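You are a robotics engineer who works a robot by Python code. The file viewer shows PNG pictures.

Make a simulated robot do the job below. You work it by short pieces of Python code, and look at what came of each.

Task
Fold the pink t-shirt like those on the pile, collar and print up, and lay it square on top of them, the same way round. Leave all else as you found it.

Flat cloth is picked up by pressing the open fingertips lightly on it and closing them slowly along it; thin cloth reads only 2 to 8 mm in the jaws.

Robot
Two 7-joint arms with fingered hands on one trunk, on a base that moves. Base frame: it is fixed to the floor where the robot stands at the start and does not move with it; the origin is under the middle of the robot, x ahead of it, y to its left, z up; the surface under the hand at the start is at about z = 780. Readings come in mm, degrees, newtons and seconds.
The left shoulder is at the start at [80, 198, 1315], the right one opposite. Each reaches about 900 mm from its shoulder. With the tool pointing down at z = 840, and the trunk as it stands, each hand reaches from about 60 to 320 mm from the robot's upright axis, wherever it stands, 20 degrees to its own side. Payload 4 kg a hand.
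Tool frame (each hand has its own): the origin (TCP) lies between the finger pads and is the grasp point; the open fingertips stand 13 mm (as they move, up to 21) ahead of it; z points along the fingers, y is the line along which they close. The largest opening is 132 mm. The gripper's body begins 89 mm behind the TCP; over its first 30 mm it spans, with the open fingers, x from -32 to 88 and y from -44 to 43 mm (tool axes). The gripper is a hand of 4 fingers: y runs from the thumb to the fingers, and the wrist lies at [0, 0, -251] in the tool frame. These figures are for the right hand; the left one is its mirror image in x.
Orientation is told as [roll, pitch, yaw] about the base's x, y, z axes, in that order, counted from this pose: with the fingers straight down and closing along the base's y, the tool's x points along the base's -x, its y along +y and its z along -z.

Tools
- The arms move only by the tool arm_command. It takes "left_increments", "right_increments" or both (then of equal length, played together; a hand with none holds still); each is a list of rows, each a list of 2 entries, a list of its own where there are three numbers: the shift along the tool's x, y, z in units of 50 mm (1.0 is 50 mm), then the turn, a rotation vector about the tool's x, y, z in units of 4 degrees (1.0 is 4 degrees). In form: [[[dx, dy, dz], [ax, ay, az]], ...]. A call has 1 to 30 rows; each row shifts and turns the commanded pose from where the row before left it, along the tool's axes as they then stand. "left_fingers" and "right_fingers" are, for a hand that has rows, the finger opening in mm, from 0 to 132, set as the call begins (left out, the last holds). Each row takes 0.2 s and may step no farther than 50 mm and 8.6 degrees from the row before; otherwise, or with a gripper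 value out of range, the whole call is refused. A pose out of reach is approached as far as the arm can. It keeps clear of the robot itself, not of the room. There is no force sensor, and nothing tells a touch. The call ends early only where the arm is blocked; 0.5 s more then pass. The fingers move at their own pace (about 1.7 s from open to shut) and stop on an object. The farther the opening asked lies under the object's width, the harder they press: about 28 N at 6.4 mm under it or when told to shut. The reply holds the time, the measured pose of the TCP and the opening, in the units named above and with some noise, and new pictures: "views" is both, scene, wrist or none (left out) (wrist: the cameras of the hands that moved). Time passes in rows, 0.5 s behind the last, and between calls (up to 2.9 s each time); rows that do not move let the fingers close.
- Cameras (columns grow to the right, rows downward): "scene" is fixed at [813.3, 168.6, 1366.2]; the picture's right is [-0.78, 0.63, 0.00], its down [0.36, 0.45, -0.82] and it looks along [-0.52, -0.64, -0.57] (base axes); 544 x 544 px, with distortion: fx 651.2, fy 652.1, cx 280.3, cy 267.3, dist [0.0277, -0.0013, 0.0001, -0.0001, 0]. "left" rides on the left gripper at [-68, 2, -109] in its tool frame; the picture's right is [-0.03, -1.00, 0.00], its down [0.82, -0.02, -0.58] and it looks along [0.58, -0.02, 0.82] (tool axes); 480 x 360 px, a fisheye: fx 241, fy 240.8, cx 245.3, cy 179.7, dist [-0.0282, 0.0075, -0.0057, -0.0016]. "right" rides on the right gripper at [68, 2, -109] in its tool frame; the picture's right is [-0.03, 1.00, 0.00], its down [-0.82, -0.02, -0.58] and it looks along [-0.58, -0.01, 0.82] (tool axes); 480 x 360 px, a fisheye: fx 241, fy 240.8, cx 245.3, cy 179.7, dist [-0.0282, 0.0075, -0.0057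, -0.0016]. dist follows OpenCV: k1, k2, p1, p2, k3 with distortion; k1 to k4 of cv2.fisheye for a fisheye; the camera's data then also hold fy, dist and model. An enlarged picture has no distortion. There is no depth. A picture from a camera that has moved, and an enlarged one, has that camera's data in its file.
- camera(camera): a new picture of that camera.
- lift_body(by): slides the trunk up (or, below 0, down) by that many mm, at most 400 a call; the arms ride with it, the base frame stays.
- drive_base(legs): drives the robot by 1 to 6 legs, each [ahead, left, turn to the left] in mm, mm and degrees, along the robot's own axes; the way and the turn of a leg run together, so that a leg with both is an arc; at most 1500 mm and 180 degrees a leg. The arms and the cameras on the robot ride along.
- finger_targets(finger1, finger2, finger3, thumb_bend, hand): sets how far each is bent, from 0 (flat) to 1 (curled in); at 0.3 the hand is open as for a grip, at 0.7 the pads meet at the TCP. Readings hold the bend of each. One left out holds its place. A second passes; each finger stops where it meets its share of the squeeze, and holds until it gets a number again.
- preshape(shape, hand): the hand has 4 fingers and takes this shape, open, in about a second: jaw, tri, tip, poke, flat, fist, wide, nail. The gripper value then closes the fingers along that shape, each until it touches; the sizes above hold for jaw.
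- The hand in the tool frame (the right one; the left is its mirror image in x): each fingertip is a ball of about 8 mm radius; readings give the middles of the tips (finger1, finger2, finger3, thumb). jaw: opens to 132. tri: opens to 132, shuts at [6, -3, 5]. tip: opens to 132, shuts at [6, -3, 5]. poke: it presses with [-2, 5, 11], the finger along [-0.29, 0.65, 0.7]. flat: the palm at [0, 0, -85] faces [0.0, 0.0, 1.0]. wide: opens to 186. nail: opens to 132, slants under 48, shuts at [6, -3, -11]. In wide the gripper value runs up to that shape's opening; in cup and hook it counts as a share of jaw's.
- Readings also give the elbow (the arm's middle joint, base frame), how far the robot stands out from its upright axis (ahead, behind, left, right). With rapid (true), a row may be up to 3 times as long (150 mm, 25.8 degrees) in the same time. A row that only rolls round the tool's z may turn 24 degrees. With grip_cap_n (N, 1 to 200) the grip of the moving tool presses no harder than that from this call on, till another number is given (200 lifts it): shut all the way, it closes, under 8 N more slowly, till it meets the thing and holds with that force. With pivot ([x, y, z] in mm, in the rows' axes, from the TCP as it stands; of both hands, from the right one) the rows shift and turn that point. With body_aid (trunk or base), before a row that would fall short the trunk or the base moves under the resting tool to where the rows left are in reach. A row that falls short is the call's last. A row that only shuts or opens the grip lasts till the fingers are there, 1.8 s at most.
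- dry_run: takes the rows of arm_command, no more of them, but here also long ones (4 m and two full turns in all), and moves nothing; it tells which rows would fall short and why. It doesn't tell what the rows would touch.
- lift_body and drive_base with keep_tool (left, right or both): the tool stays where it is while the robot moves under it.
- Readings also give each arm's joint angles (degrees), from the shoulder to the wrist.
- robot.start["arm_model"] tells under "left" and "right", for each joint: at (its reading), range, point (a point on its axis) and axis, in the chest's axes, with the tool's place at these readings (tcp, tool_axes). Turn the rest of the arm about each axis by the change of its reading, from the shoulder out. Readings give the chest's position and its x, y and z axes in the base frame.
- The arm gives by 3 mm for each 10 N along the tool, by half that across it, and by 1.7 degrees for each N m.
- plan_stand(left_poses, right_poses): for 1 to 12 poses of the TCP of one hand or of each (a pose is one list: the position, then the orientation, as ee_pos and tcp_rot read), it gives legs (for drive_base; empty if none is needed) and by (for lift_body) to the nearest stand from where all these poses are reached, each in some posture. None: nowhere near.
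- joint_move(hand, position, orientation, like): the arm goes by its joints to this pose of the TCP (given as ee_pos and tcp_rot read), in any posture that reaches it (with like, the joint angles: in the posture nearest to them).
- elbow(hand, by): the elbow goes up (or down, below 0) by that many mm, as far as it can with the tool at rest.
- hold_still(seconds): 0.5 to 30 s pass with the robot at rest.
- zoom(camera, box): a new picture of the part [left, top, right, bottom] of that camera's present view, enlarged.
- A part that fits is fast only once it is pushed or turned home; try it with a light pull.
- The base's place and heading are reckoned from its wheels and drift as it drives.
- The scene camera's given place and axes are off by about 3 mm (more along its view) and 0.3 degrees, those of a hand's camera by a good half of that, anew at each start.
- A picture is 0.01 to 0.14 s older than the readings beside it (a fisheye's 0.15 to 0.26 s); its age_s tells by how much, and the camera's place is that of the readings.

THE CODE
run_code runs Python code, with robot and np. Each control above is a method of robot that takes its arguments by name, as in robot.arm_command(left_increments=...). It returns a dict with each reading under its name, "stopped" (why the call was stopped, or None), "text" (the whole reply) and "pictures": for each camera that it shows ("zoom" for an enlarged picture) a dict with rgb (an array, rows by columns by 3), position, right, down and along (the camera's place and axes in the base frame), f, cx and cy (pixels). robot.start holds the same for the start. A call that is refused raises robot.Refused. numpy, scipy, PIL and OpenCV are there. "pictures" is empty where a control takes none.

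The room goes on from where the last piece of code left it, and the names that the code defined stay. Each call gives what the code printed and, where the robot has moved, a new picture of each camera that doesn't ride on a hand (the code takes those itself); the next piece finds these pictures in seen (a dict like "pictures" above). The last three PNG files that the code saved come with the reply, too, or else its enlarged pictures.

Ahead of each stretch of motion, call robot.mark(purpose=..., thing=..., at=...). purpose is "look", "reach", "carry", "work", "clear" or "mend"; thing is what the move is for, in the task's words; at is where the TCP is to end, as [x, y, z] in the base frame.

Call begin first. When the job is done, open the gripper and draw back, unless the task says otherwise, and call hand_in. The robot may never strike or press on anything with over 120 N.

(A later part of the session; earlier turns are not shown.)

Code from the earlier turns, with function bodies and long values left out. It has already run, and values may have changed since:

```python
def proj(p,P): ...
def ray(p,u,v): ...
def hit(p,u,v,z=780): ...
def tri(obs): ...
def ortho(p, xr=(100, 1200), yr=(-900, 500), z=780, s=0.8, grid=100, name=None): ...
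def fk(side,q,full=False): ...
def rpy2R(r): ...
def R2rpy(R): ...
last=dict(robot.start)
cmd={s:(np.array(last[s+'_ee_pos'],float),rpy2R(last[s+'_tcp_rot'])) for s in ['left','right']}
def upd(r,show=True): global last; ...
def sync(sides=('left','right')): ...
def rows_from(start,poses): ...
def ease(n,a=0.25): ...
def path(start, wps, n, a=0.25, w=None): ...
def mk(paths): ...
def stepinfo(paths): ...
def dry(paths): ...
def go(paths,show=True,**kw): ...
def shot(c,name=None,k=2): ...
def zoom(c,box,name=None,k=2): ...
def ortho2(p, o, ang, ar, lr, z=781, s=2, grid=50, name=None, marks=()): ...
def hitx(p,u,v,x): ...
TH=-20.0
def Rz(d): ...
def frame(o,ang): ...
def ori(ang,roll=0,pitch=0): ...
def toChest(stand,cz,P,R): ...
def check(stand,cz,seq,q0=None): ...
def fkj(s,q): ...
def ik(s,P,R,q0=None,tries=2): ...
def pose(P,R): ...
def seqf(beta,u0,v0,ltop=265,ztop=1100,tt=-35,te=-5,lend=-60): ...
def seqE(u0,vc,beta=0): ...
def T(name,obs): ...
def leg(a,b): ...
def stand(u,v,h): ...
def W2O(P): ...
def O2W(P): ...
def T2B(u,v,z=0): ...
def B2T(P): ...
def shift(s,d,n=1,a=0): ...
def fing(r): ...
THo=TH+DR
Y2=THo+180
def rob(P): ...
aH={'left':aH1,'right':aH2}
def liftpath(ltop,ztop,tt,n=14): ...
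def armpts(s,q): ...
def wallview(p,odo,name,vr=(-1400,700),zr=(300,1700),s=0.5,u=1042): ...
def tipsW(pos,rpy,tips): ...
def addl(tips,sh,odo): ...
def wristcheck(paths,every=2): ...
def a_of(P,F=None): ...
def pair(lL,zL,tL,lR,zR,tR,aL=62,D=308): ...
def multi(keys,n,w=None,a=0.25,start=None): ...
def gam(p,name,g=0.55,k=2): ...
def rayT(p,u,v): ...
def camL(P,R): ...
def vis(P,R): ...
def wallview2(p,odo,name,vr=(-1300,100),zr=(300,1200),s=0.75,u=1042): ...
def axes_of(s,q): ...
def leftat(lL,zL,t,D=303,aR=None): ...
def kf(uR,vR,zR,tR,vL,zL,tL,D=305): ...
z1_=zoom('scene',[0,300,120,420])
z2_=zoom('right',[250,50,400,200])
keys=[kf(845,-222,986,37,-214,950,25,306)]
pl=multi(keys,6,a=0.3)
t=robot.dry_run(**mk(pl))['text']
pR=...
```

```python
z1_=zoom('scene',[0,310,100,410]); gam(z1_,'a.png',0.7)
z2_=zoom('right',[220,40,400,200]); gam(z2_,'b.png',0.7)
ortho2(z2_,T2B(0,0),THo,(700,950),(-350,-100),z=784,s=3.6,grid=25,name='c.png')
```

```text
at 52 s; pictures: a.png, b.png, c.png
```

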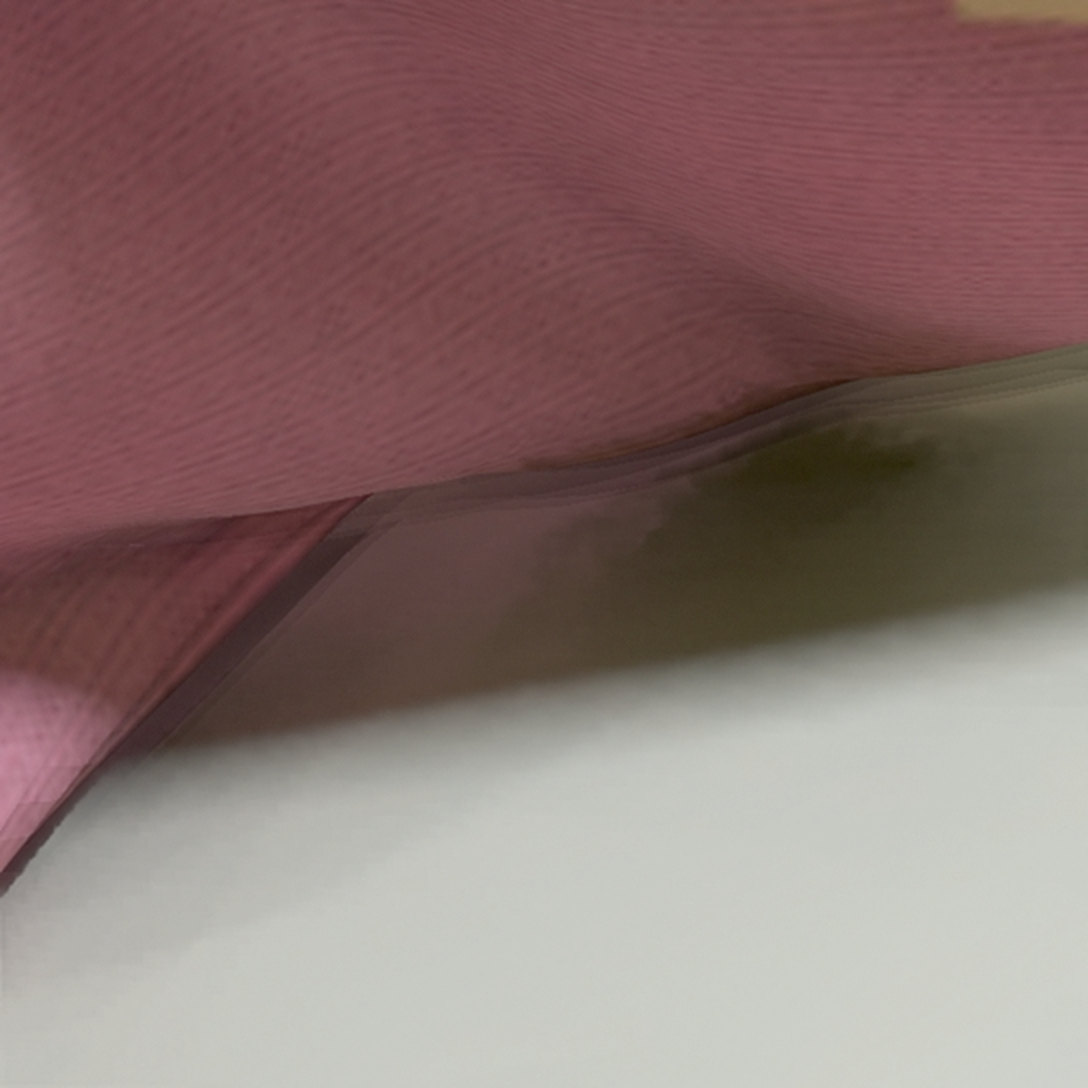

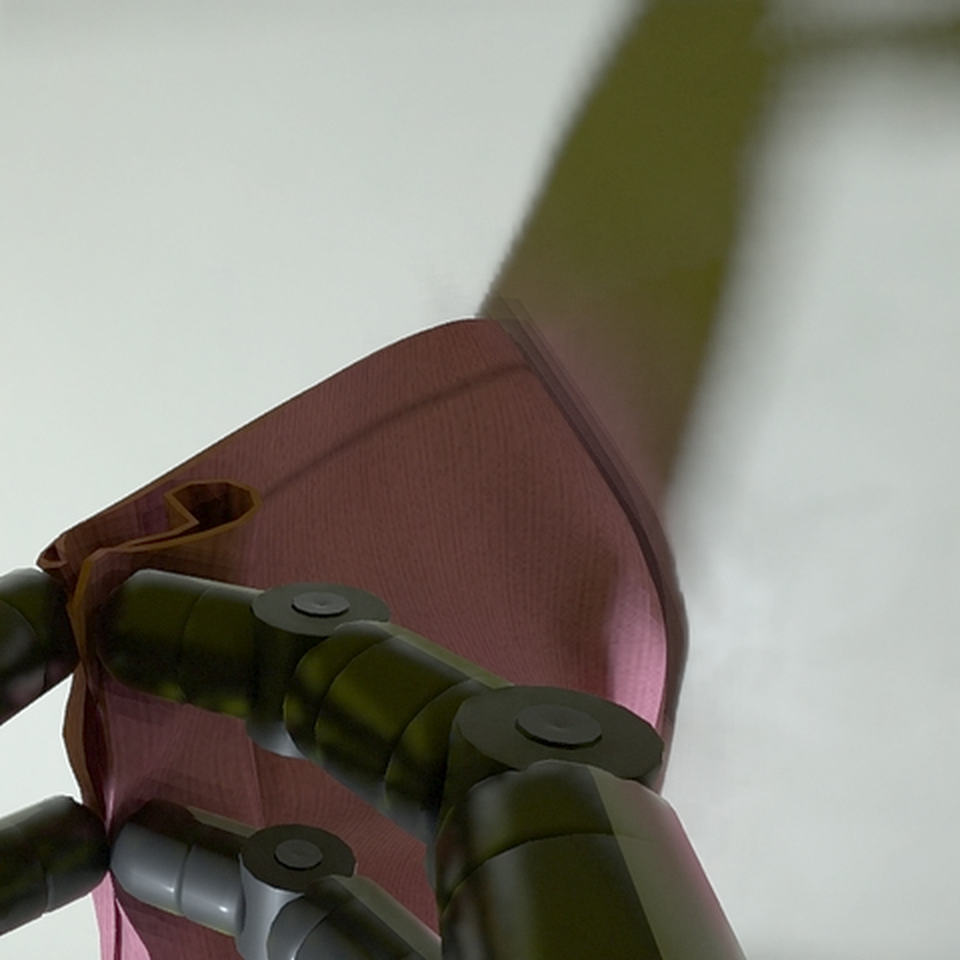

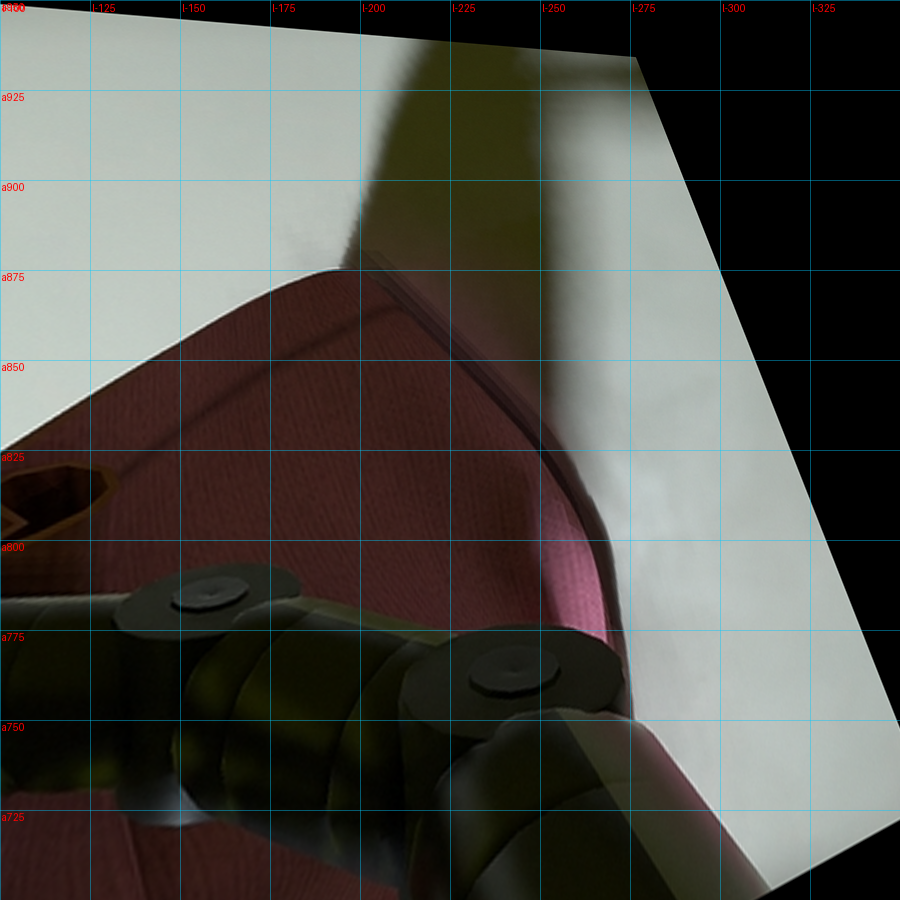

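```python
keys=[kf(845,-204,1008,41,-205,958,26,306)]
pl=multi(keys,4,a=0.3)
wristcheck({'right':pl['right']},4)
t=robot.dry_run(**mk(pl))['text']; print(t.split('left fingertips')[0])
if 'every row' in t:
    robot.mark(purpose='mend',thing="the pink t-shirt: free the hem's curled corner",at=[float(x) for x in pl['right'][-1][0]])
    r=go(pl); fing(r)
    pL=shot('left','l.png'); pR=shot('right','r.png'); pS=shot('scene','s.png')
```

```text
right
   4: j6[ 845 -369 1198] j5[ 824 -534 1073] e0
every row is in reach

t 56.4 stopped None
  left [440.8, -381.9, 958.8] [-25.6, -0.2, 158.9] w 12.3 q [-17.6, -2.5, 50.5, 73.1, 131.5, 118.9, -24.2]
  right [725.3, -489.8, 1005.8] [-41.1, 0.1, 158.9] w 11.1 q [5.9, -14.9, 54.0, 87.9, 152.0, 103.9, -38.4]
  base [283.5, -957.8, 67.6] chest [284.2, -955.6, 1312.6]
left dz 0.8 [0.71, 0.71, 0.71, 0.67] [[-18.0, 8.1, 2.6], [17.8, 7.5, 2.6], [18.5, -8.1, 2.1], [-18.1, -8.5, 2.8]]
right dz -2.2 [0.72, 0.72, 0.7, 0.67] [[17.5, 6.1, 0.0], [-18.5, 6.6, 1.5], [-17.1, -9.6, 3.3], [17.8, -10.5, 4.4]]
at 58 s; pictures: scene, l.png, r.png, s.png
```

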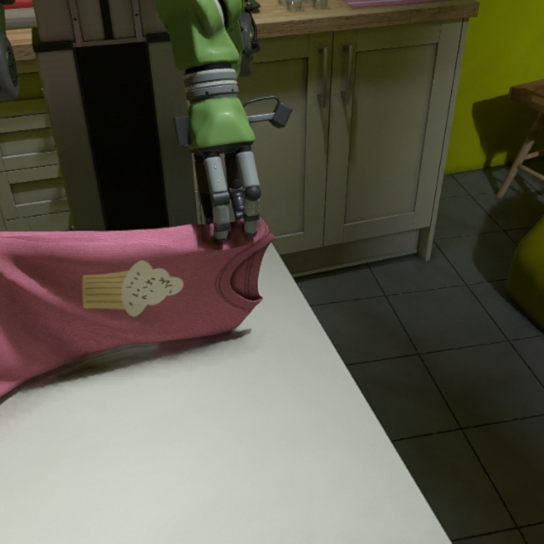

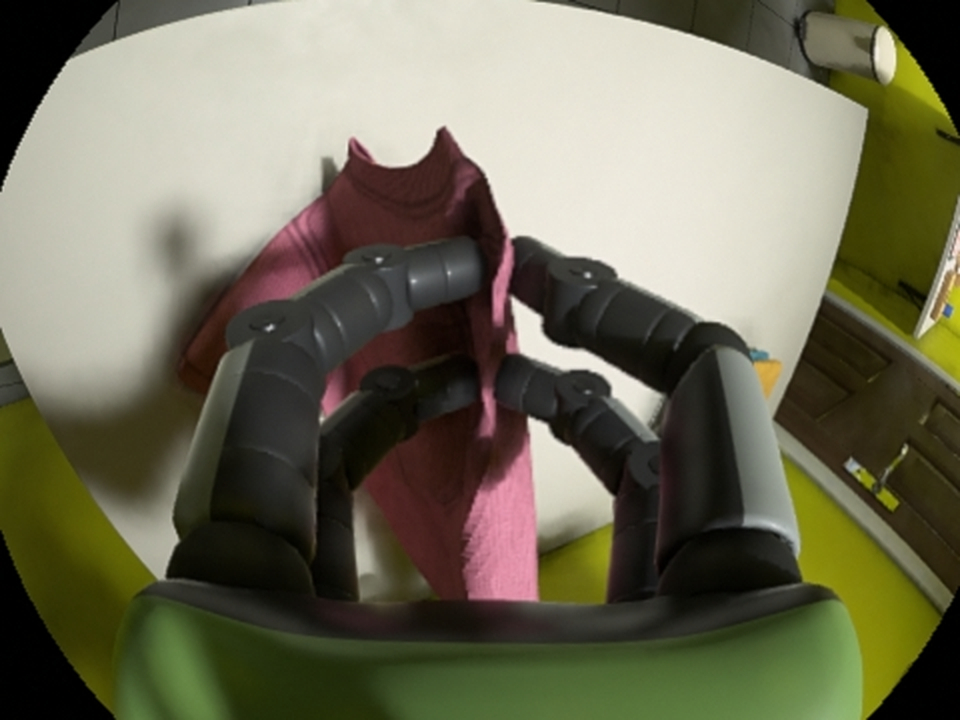

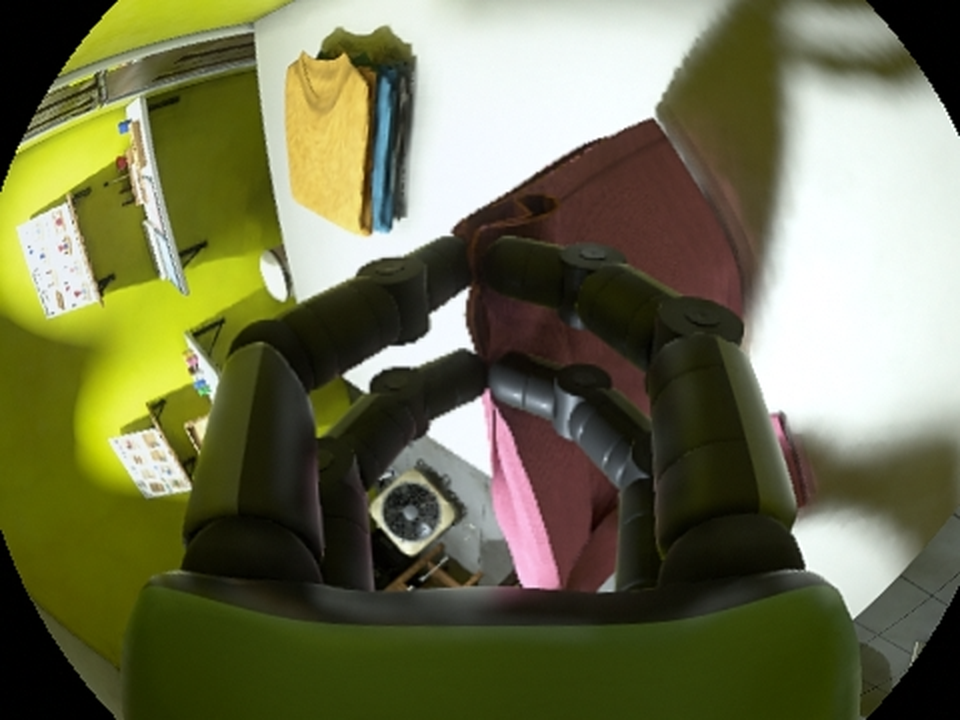

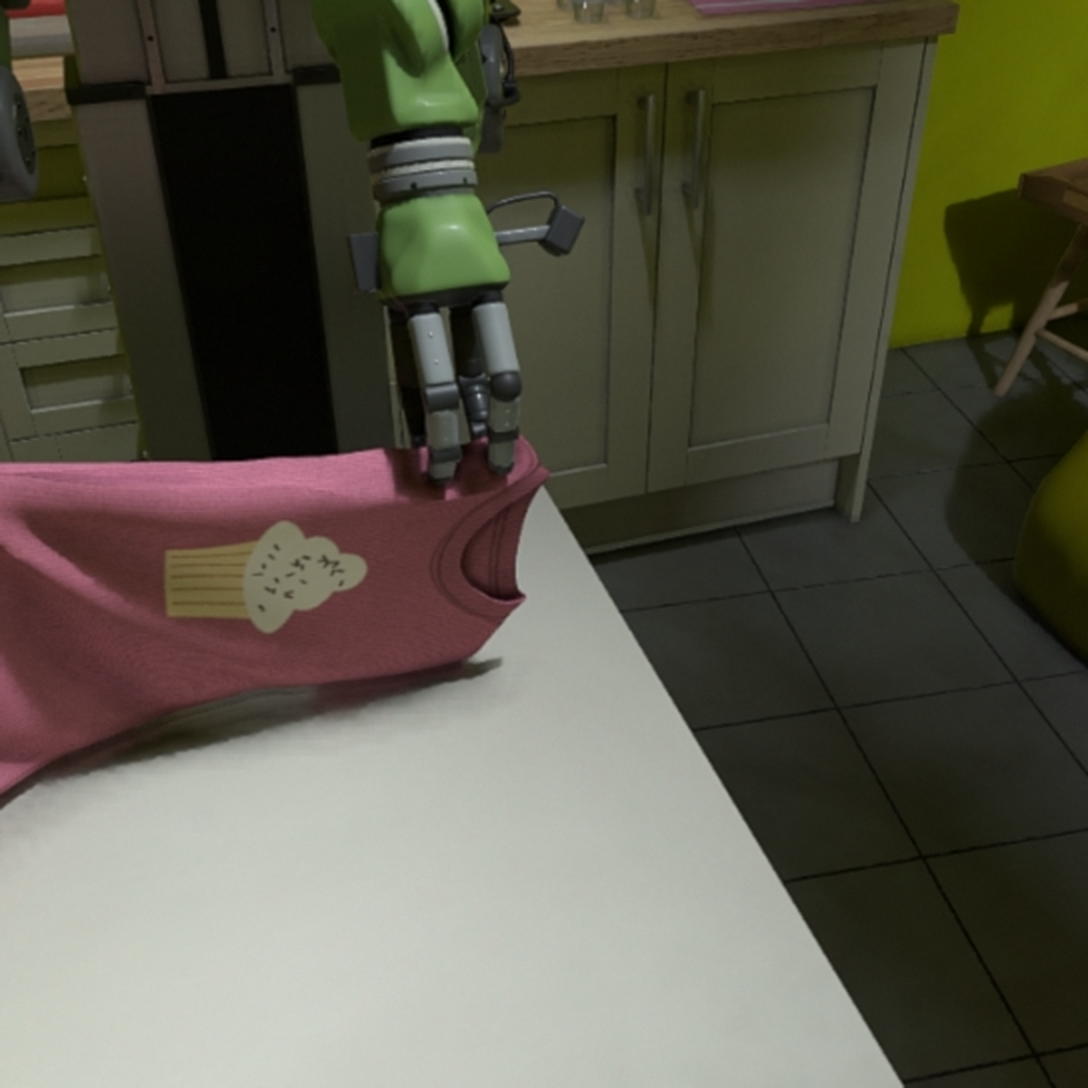

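```python
print('corner',B2T(hit(pR,655/2,119/2,788)))
rowsR=[(843,-166,1002,40),(840,-124,984,38),(837,-100,962,35),(834,-84,938,32),(832,-74,916,29),(831,-70,903,27)]
rowsL=[(-172,946,25),(-136,930,25),(-110,915,24),(-92,903,24),(-80,894,23),(-74,888,23)]
ks=[kf(a[0],a[1],a[2],a[3],b[0],b[1],b[2],307) for a,b in zip(rowsR,rowsL)]
pl={s:[k[s] for k in ks] for s in aH}; stepinfo(pl)
wristcheck({'right':pl['right']},2)
t=robot.dry_run(**mk(pl))['text']; print(t.split('left fingertips')[0])
if 'every row' in t:
    robot.mark(purpose='work',thing='the pink t-shirt: lay it face down, one side folded in',at=[float(x) for x in pl['right'][-1][0]])
    r=go(pl); fing(r)
    pL=shot('left','l.png'); pR=shot('right','r.png'); pS=shot('scene','s.png')
```

```text
corner [ 882.5480548  -154.04592394  788.        ]
left_increments 6 max step 39.5 deg 1.0
right_increments 6 max step 45.8 deg 3.0
right
   2: j6[ 840 -279 1182] j5[ 824 -459 1081] e0
   4: j6[ 834 -217 1151] j5[ 821 -413 1083] e0
   6: j6[ 831 -184 1127] j5[ 820 -387 1085] e0
every row is in reach

t 62.5 stopped None
  left [471.4, -252.1, 888.6] [-23.2, 0.0, 158.7] w 12.3 q [-10.9, 31.6, 24.2, 44.1, 147.7, 92.1, -15.2]
  right [761.8, -360.5, 902.4] [-27.4, -0.1, 158.9] w 11.1 q [2.1, 25.3, 30.7, 46.6, 155.3, 89.6, -29.8]
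  base [283.4, -957.9, 67.6] chest [283.4, -954.1, 1311.1]
left dz 0.6 [0.71, 0.71, 0.71, 0.67] [[-18.0, 8.1, 2.6], [17.8, 7.5, 2.6], [18.5, -8.1, 2.1], [-18.1, -8.5, 2.8]]
right dz -0.6 [0.72, 0.71, 0.71, 0.67] [[17.5, 6.1, 0.0], [-18.5, 6.6, 1.5], [-17.9, -9.0, 2.6], [17.8, -10.5, 4.4]]
at 63 s; pictures: scene, l.png, r.png, s.png
```

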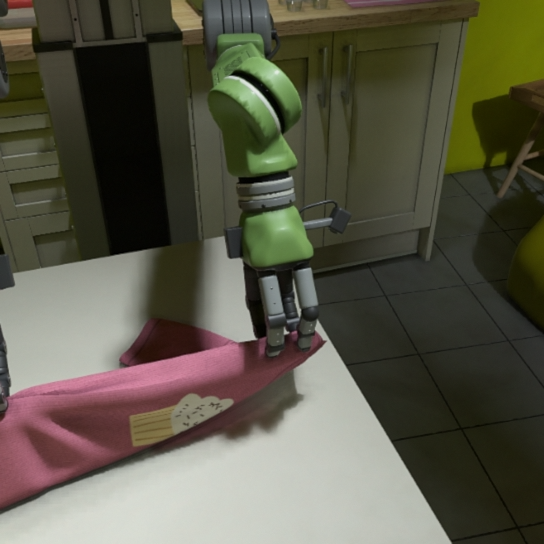

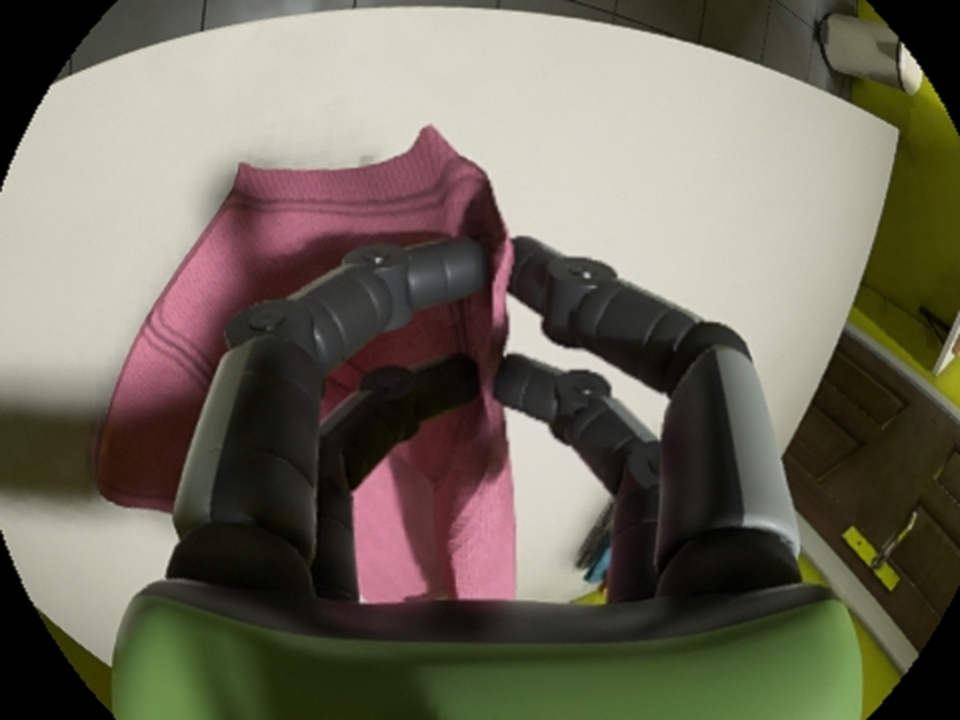

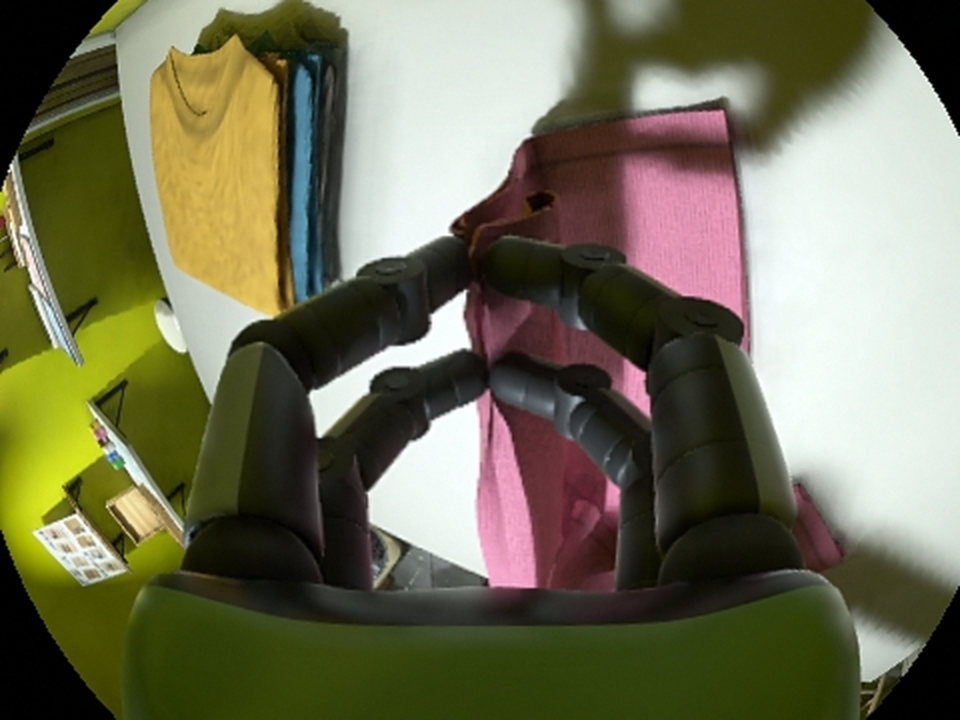

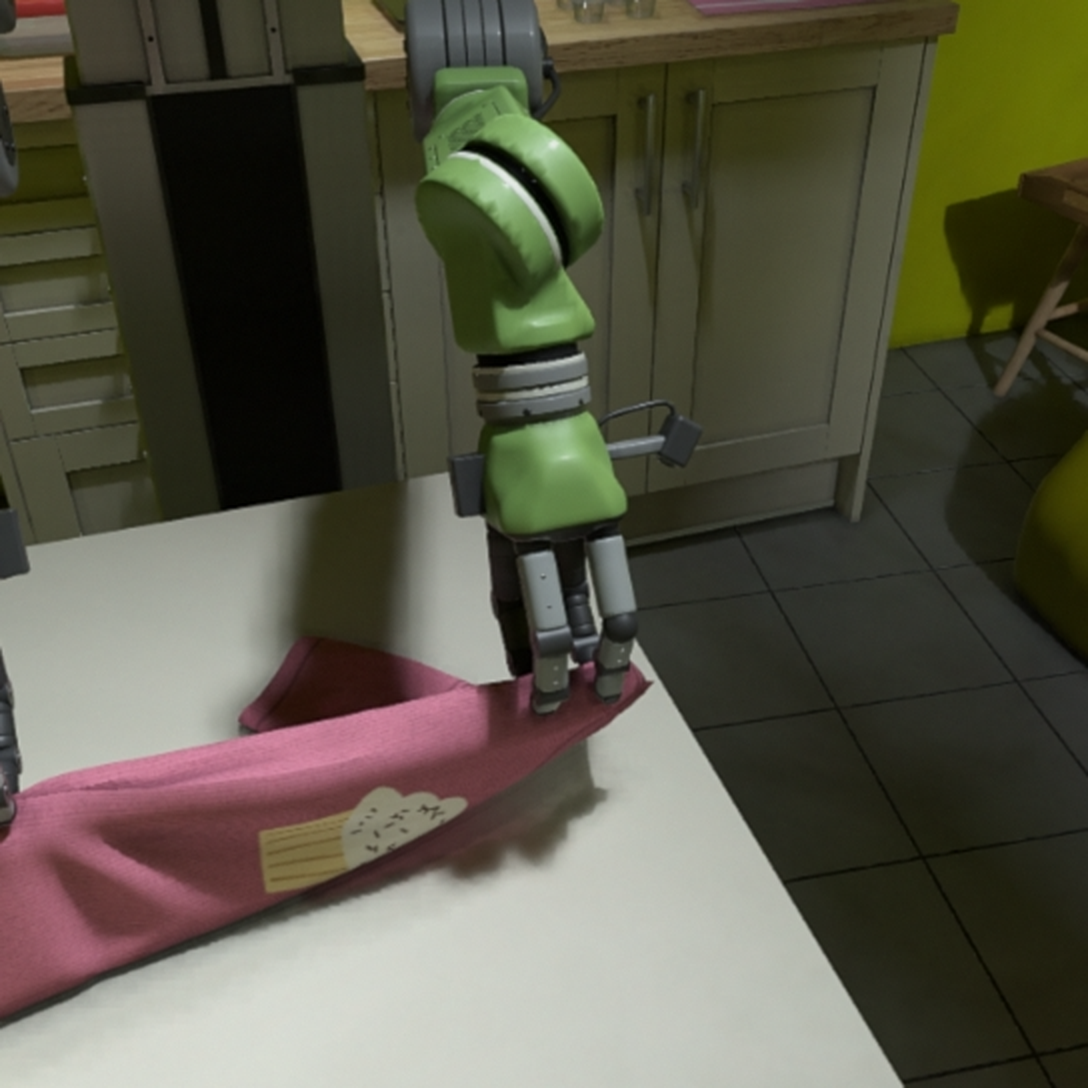

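```python
def tv(p,name,ur=(400,1000),vr=(-420,200),z=783,s=1.6,world=False,marks=()):
    return ortho2(p,(0,0) if world else T2B(0,0),TH if world else THo,ur,vr,z=z,s=s,name=name,marks=marks)
tv(pR,'a.png'); tv(pL,'b.png'); tv(pS,'c.png',world=True)
```

```text
at 63 s; pictures: a.png, b.png, c.png
```

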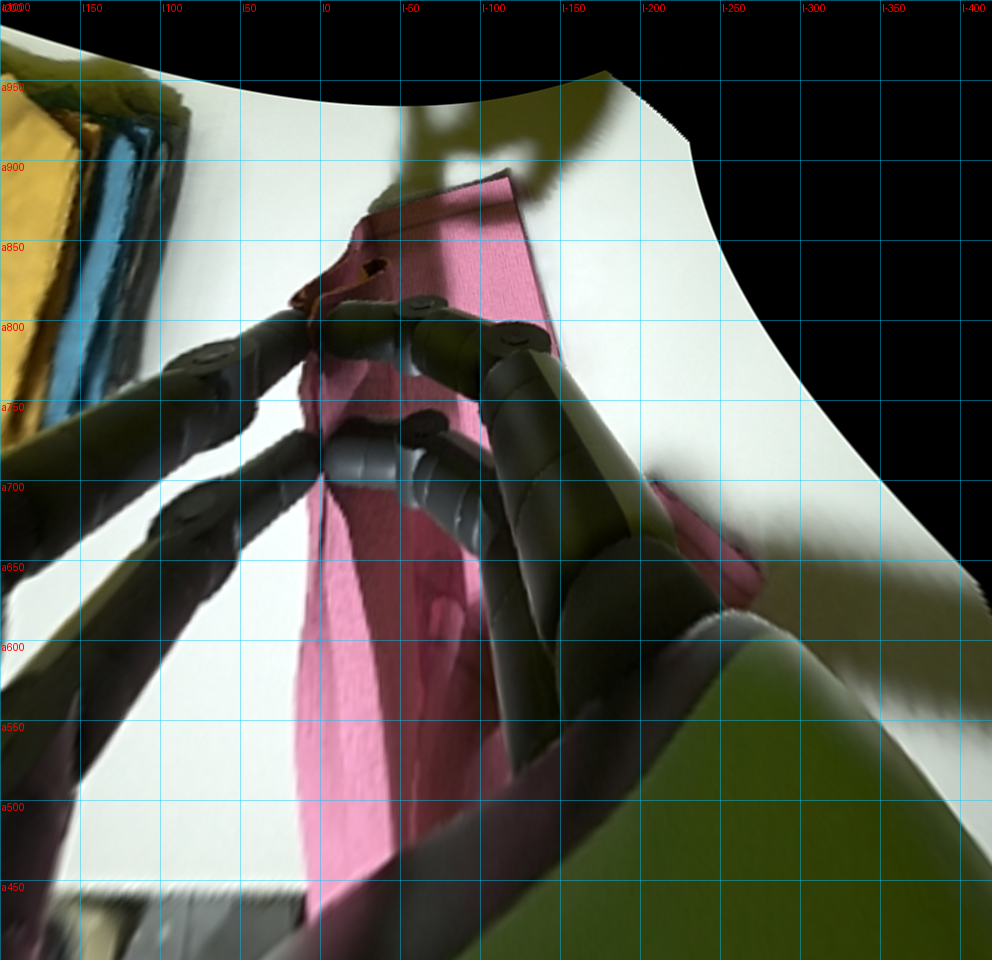

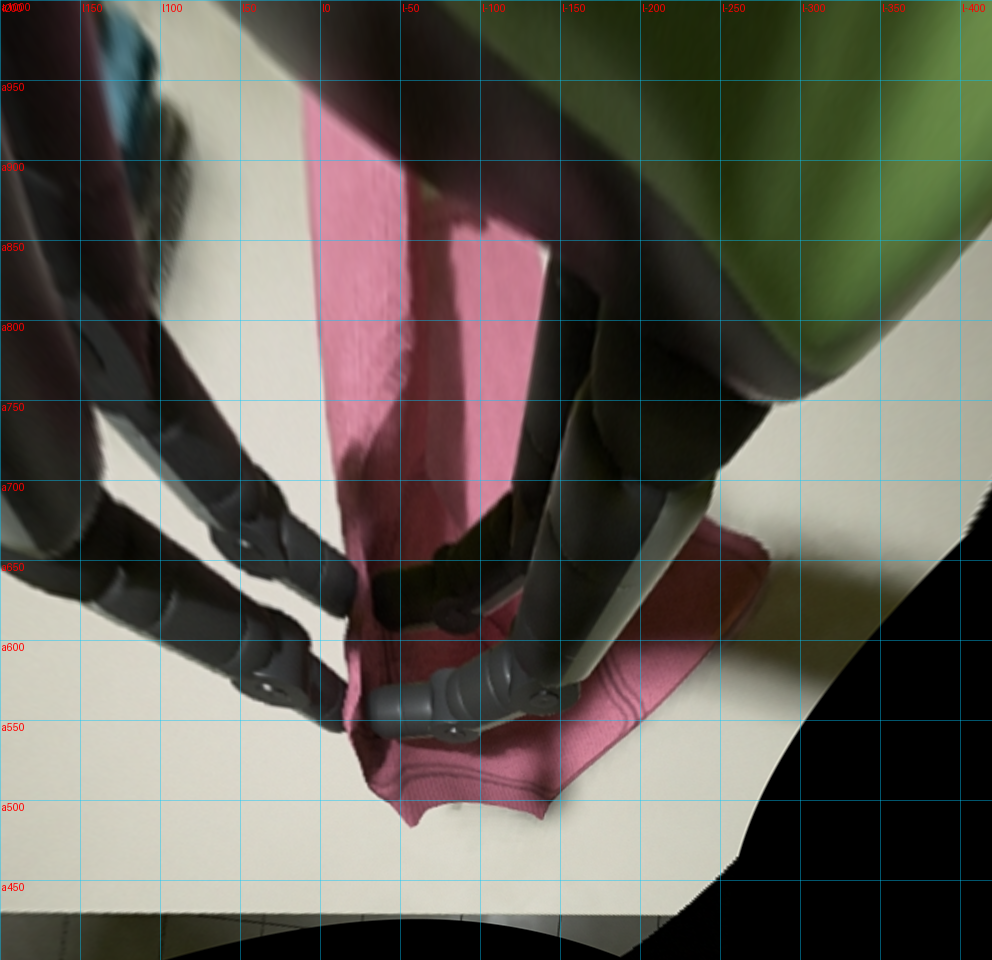

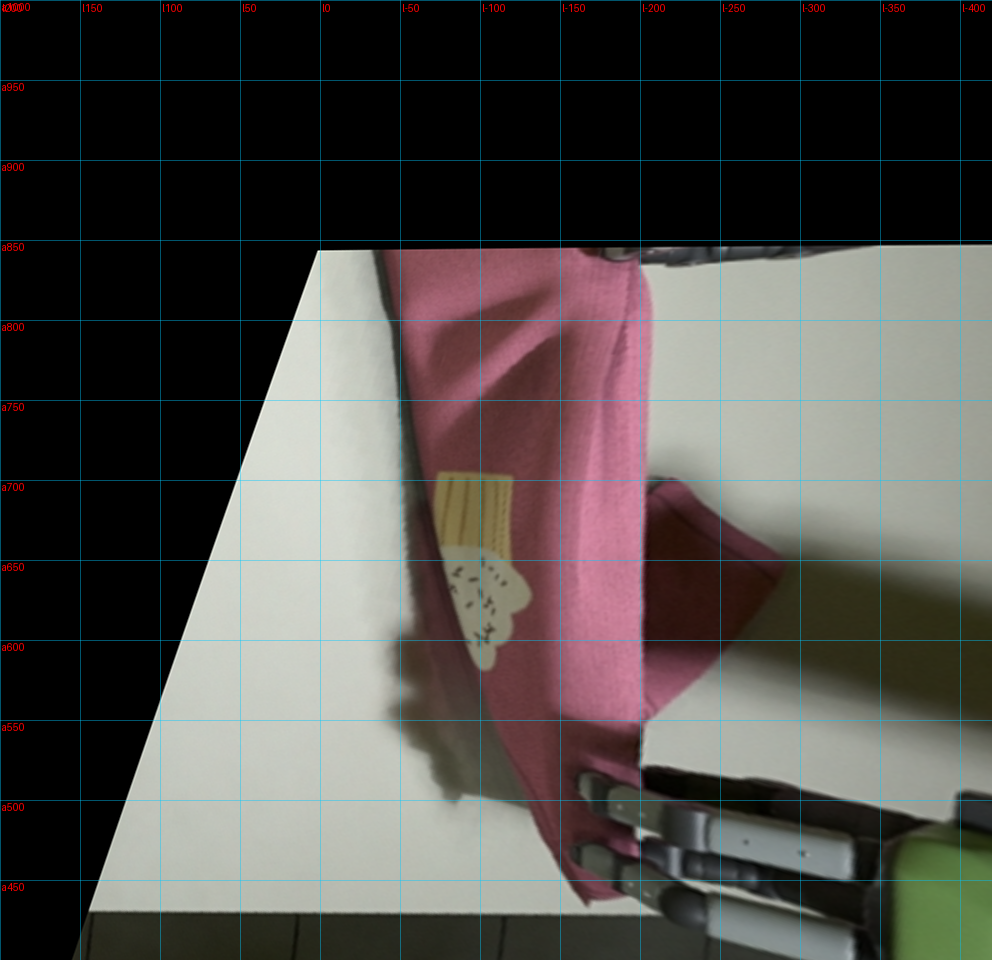

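```python
robot.mark(purpose='work',thing='the pink t-shirt: lay it face down, one side folded in',at=[float(x) for x in cmd['right'][0]])
before={s:cmd[s][0].copy() for s in cmd}
r=upd(robot.drive_base(legs=[[100,0,0]],keep_tool='both')); sync()
print({s:np.round(cmd[s][0]-before[s],1) for s in cmd}, B2T(np.r_[last['robot x, y, heading'][:2],0]))
print(r['text'][-300:])
pL=shot('left','l.png'); pR=shot('right','r.png')
```

```text
t 65.5 stopped None
  left [471.0, -252.2, 889.2] [-23.2, 0.0, 158.7] w 12.3 q [-13.3, 4.9, 39.3, 66.0, 140.7, 106.1, -20.1]
  right [760.0, -361.8, 902.2] [-27.4, -0.1, 158.8] w 11.1 q [2.6, -0.6, 44.5, 67.8, 150.3, 101.7, -35.1]
  base [316.6, -867.3, 67.5] chest [320.4, -864.2, 1312.3]
{'left': array([0. , 1.5, 1.2]), 'right': array([ 1.4, -1.7, -0.8])} [ 600.70957271 -702.08583051    0.        ]
5.1]
right_elbow: [591.9, -741.3, 1045.7]
trunk travel left (down, up): [-721.0, 119.0]
robot x, y, heading: [316.6, -867.3, 67.5]
stands out: [669.0, 275.0, 279.0, 311.0]
chest position: [320.4, -864.2, 1312.3]
chest axes: [[0.3819, 0.9242, -0.002], [-0.9242, 0.3819, 0.0004], [0.0011, 0.0017, 1.0]]
at 66 s; pictures: scene, l.png, r.png
```

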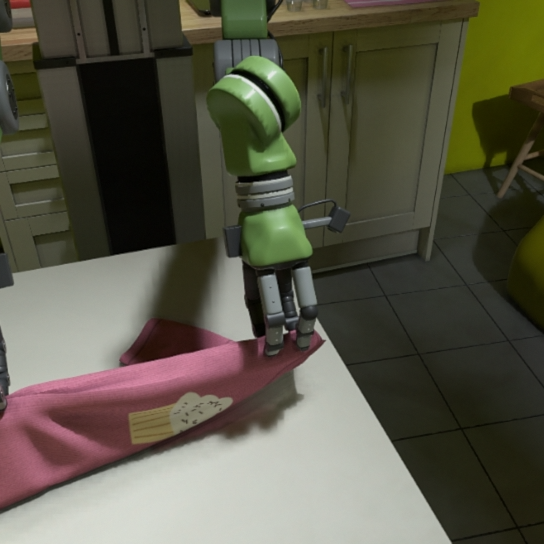

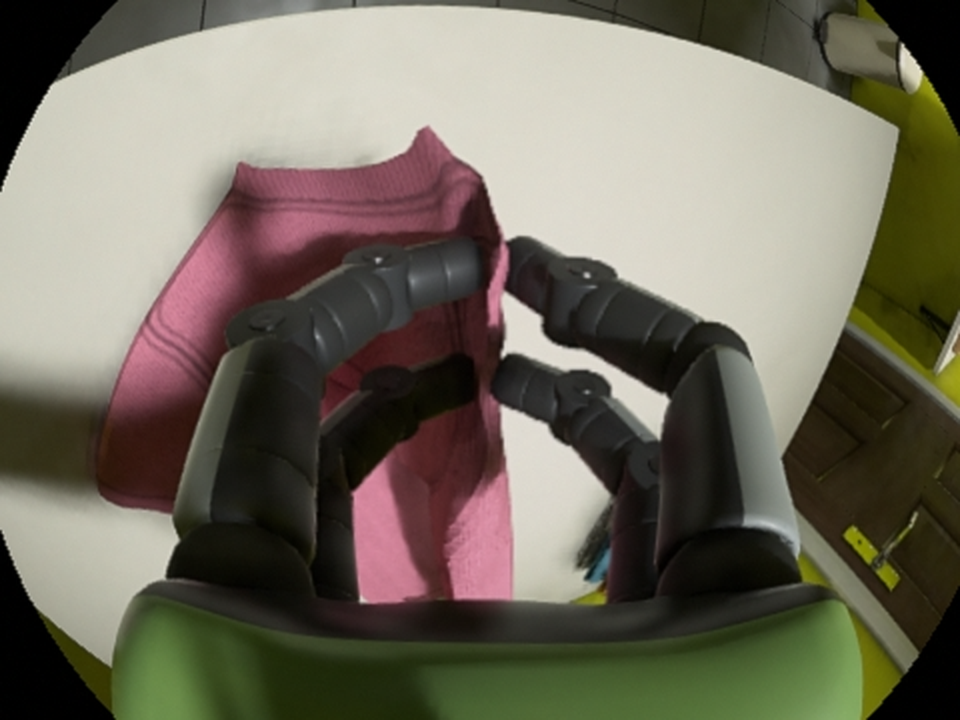

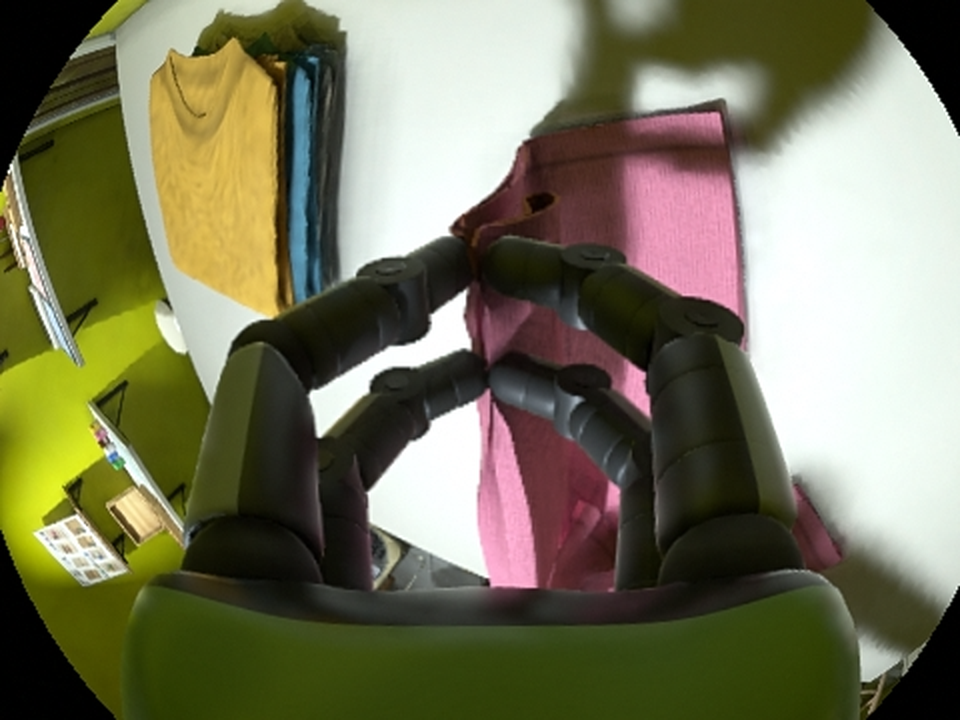

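```python
before={s:cmd[s][0].copy() for s in cmd}
r=upd(robot.lift_body(by=-100,keep_tool='both')); sync()
print({s:np.round(cmd[s][0]-before[s],1) for s in cmd})
def kf2(uR,vR,zR,tR,vL,zL,tL,D=307):
    uL=uR-np.sqrt(D**2-(vL-vR)**2-(zL-zR)**2); yaw=np.degrees(np.arctan2(vR-vL,uR-uL))
    return {'left':(T2B(uL,vL,zL),ori(Y2+yaw,-tL)),'right':(T2B(uR,vR,zR),ori(Y2+yaw,-tR))}
for tR in [10,15,20]:
    keys=[kf2(808,5,868,22,-32,855,15),kf2(790,45,806,tR,-8,804,3)]
    pl=multi(keys,8,a=0.3)
    t=robot.dry_run(**mk(pl))['text']; print(tR,t.split('left fingertips')[0])
```

```text
t 69.7 stopped None
  left [471.4, -252.0, 889.1] [-23.2, 0.0, 158.7] w 12.3 q [-13.3, 7.4, 42.8, 69.7, 133.4, 120.2, -28.4]
  right [759.6, -361.0, 903.0] [-27.2, -0.1, 158.8] w 11.3 q [2.6, 2.4, 47.5, 71.6, 143.4, 115.6, -41.7]
  base [316.5, -867.3, 67.5] chest [320.1, -864.4, 1247.5]
{'left': array([ 0.4,  0.2, -0.1]), 'right': array([-0.4,  0.8,  0.8])}
10 right hand would fall short: row 8 (row 8: the arm is stretched; short by 6.0 mm and 1.0 degrees; the last pose is in reach with the trunk moved by -50.0 mm; with body_aid the robot looks for a place from which the rows are in reach)

15 every row is in reach

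20 every row is in reach
at 70 s; pictures: scene
```

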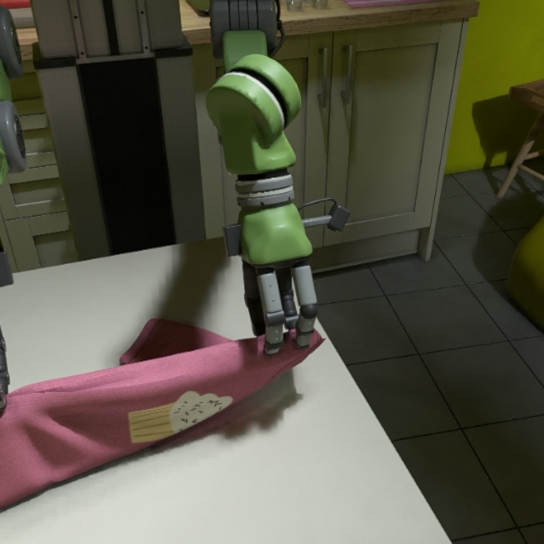

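```python
print(r['text'][-420:])
def seg_d(p,a,b):
    t=np.clip((p-a)@(b-a)/((b-a)@(b-a)),0,1); return np.linalg.norm(p-a-t*(b-a))
shelf=[np.array([u,-490,z]) for u in range(706,1042,20) for z in (1285,1305)]+[np.array([u,-458,1266]) for u in range(765,1042,20)]+[np.array([852+t*190,-458,1265-t*122]) for t in np.linspace(0,1,12)]
shelf+=[np.array([u,v,1285]) for u in range(706,1042,40) for v in range(-490,25,40)]+[np.array([852+t*190,-14,1265-t*122]) for t in np.linspace(0,1,12)]+[np.array([u,-14,1266]) for u in range(765,1042,20)]
def shelfcheck(paths,every=2):
    b=last['robot x, y, heading']; cz=last['chest position'][2]
    for s,ps in paths.items():
        q=np.array(last[s+'_joint angles']); out=[]
        for i,(P,R) in enumerate(ps):
            p,r_=toChest(b,cz,P,R); q,e=ik(s,p,r_,q,tries=1)
            if i%every==every-1 or i==len(ps)-1:
                _,_,pts=fk(s,q,True); W=[B2T(Rz(b[2])@x+[b[0],b[1],cz]) for x in pts]
                d=[min(seg_d(p_,W[k],W[k+1]) for p_ in shelf) for k in range(0,6)]
                out.append(f'{i+1}: j2={q[1]:.0f} d={np.round(d).astype(int)}')
        print(s,*out,sep='\n   ')
keys=[kf2(808,5,868,23,-32,855,15),kf2(790,45,806,18,-8,804,3)]
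pl=multi(keys,8,a=0.3); shelfcheck({'right':pl['right']})
```

```text
t_joint angles: [2.6, 2.4, 47.5, 71.6, 143.4, 115.6, -41.7]
right_elbow: [599.8, -722.2, 997.9]
right hand out of reach, approached as far as the arm can: row 1
trunk travel left (down, up): [-657.0, 183.0]
robot x, y, heading: [316.5, -867.3, 67.5]
stands out: [670.0, 275.0, 279.0, 311.0]
chest position: [320.1, -864.4, 1247.5]
chest axes: [[0.3819, 0.9242, -0.0027], [-0.9242, 0.3819, 0.0004], [0.0014, 0.0023, 1.0]]
right
   2: j2=11 d=[139 144 215 234 165 165]
   4: j2=25 d=[139 142 191 224 175 175]
   6: j2=39 d=[139 131 160 218 192 192]
   8: j2=50 d=[139 117 132 196 212 212]
at 70 s; pictures: none, as the robot has not moved
```

```python
robot.mark(purpose='work',thing='the pink t-shirt: lay it face down, one side folded in',at=[float(x) for x in pl['right'][-1][0]])
r=go(pl); fing(r)
pL=shot('left','l.png'); pR=shot('right','r.png'); pS=shot('scene','s.png')
```

```text
t 72.8 stopped None
  left [460.5, -180.3, 803.2] [-2.9, -0.1, 168.9] w 12.0 q [-6.6, 48.2, 12.6, 30.8, 144.7, 107.5, -16.5]
  right [761.9, -238.2, 806.7] [-17.9, 0.1, 168.9] w 11.3 q [-1.4, 45.5, 14.1, 32.0, 157.4, 87.7, -35.9]
  base [316.5, -867.3, 67.5] chest [320.8, -862.2, 1247.6]
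left dz -0.8 [0.71, 0.71, 0.71, 0.67] [[-17.8, 7.8, 2.2], [17.5, 9.3, 1.7], [18.5, -8.1, 2.1], [-18.1, -8.5, 2.8]]
right dz 0.7 [0.72, 0.71, 0.71, 0.67] [[17.5, 6.1, 0.0], [-18.5, 6.6, 1.5], [-17.9, -9.0, 2.6], [17.8, -10.5, 4.4]]
at 73 s; pictures: scene, l.png, r.png, s.png
```

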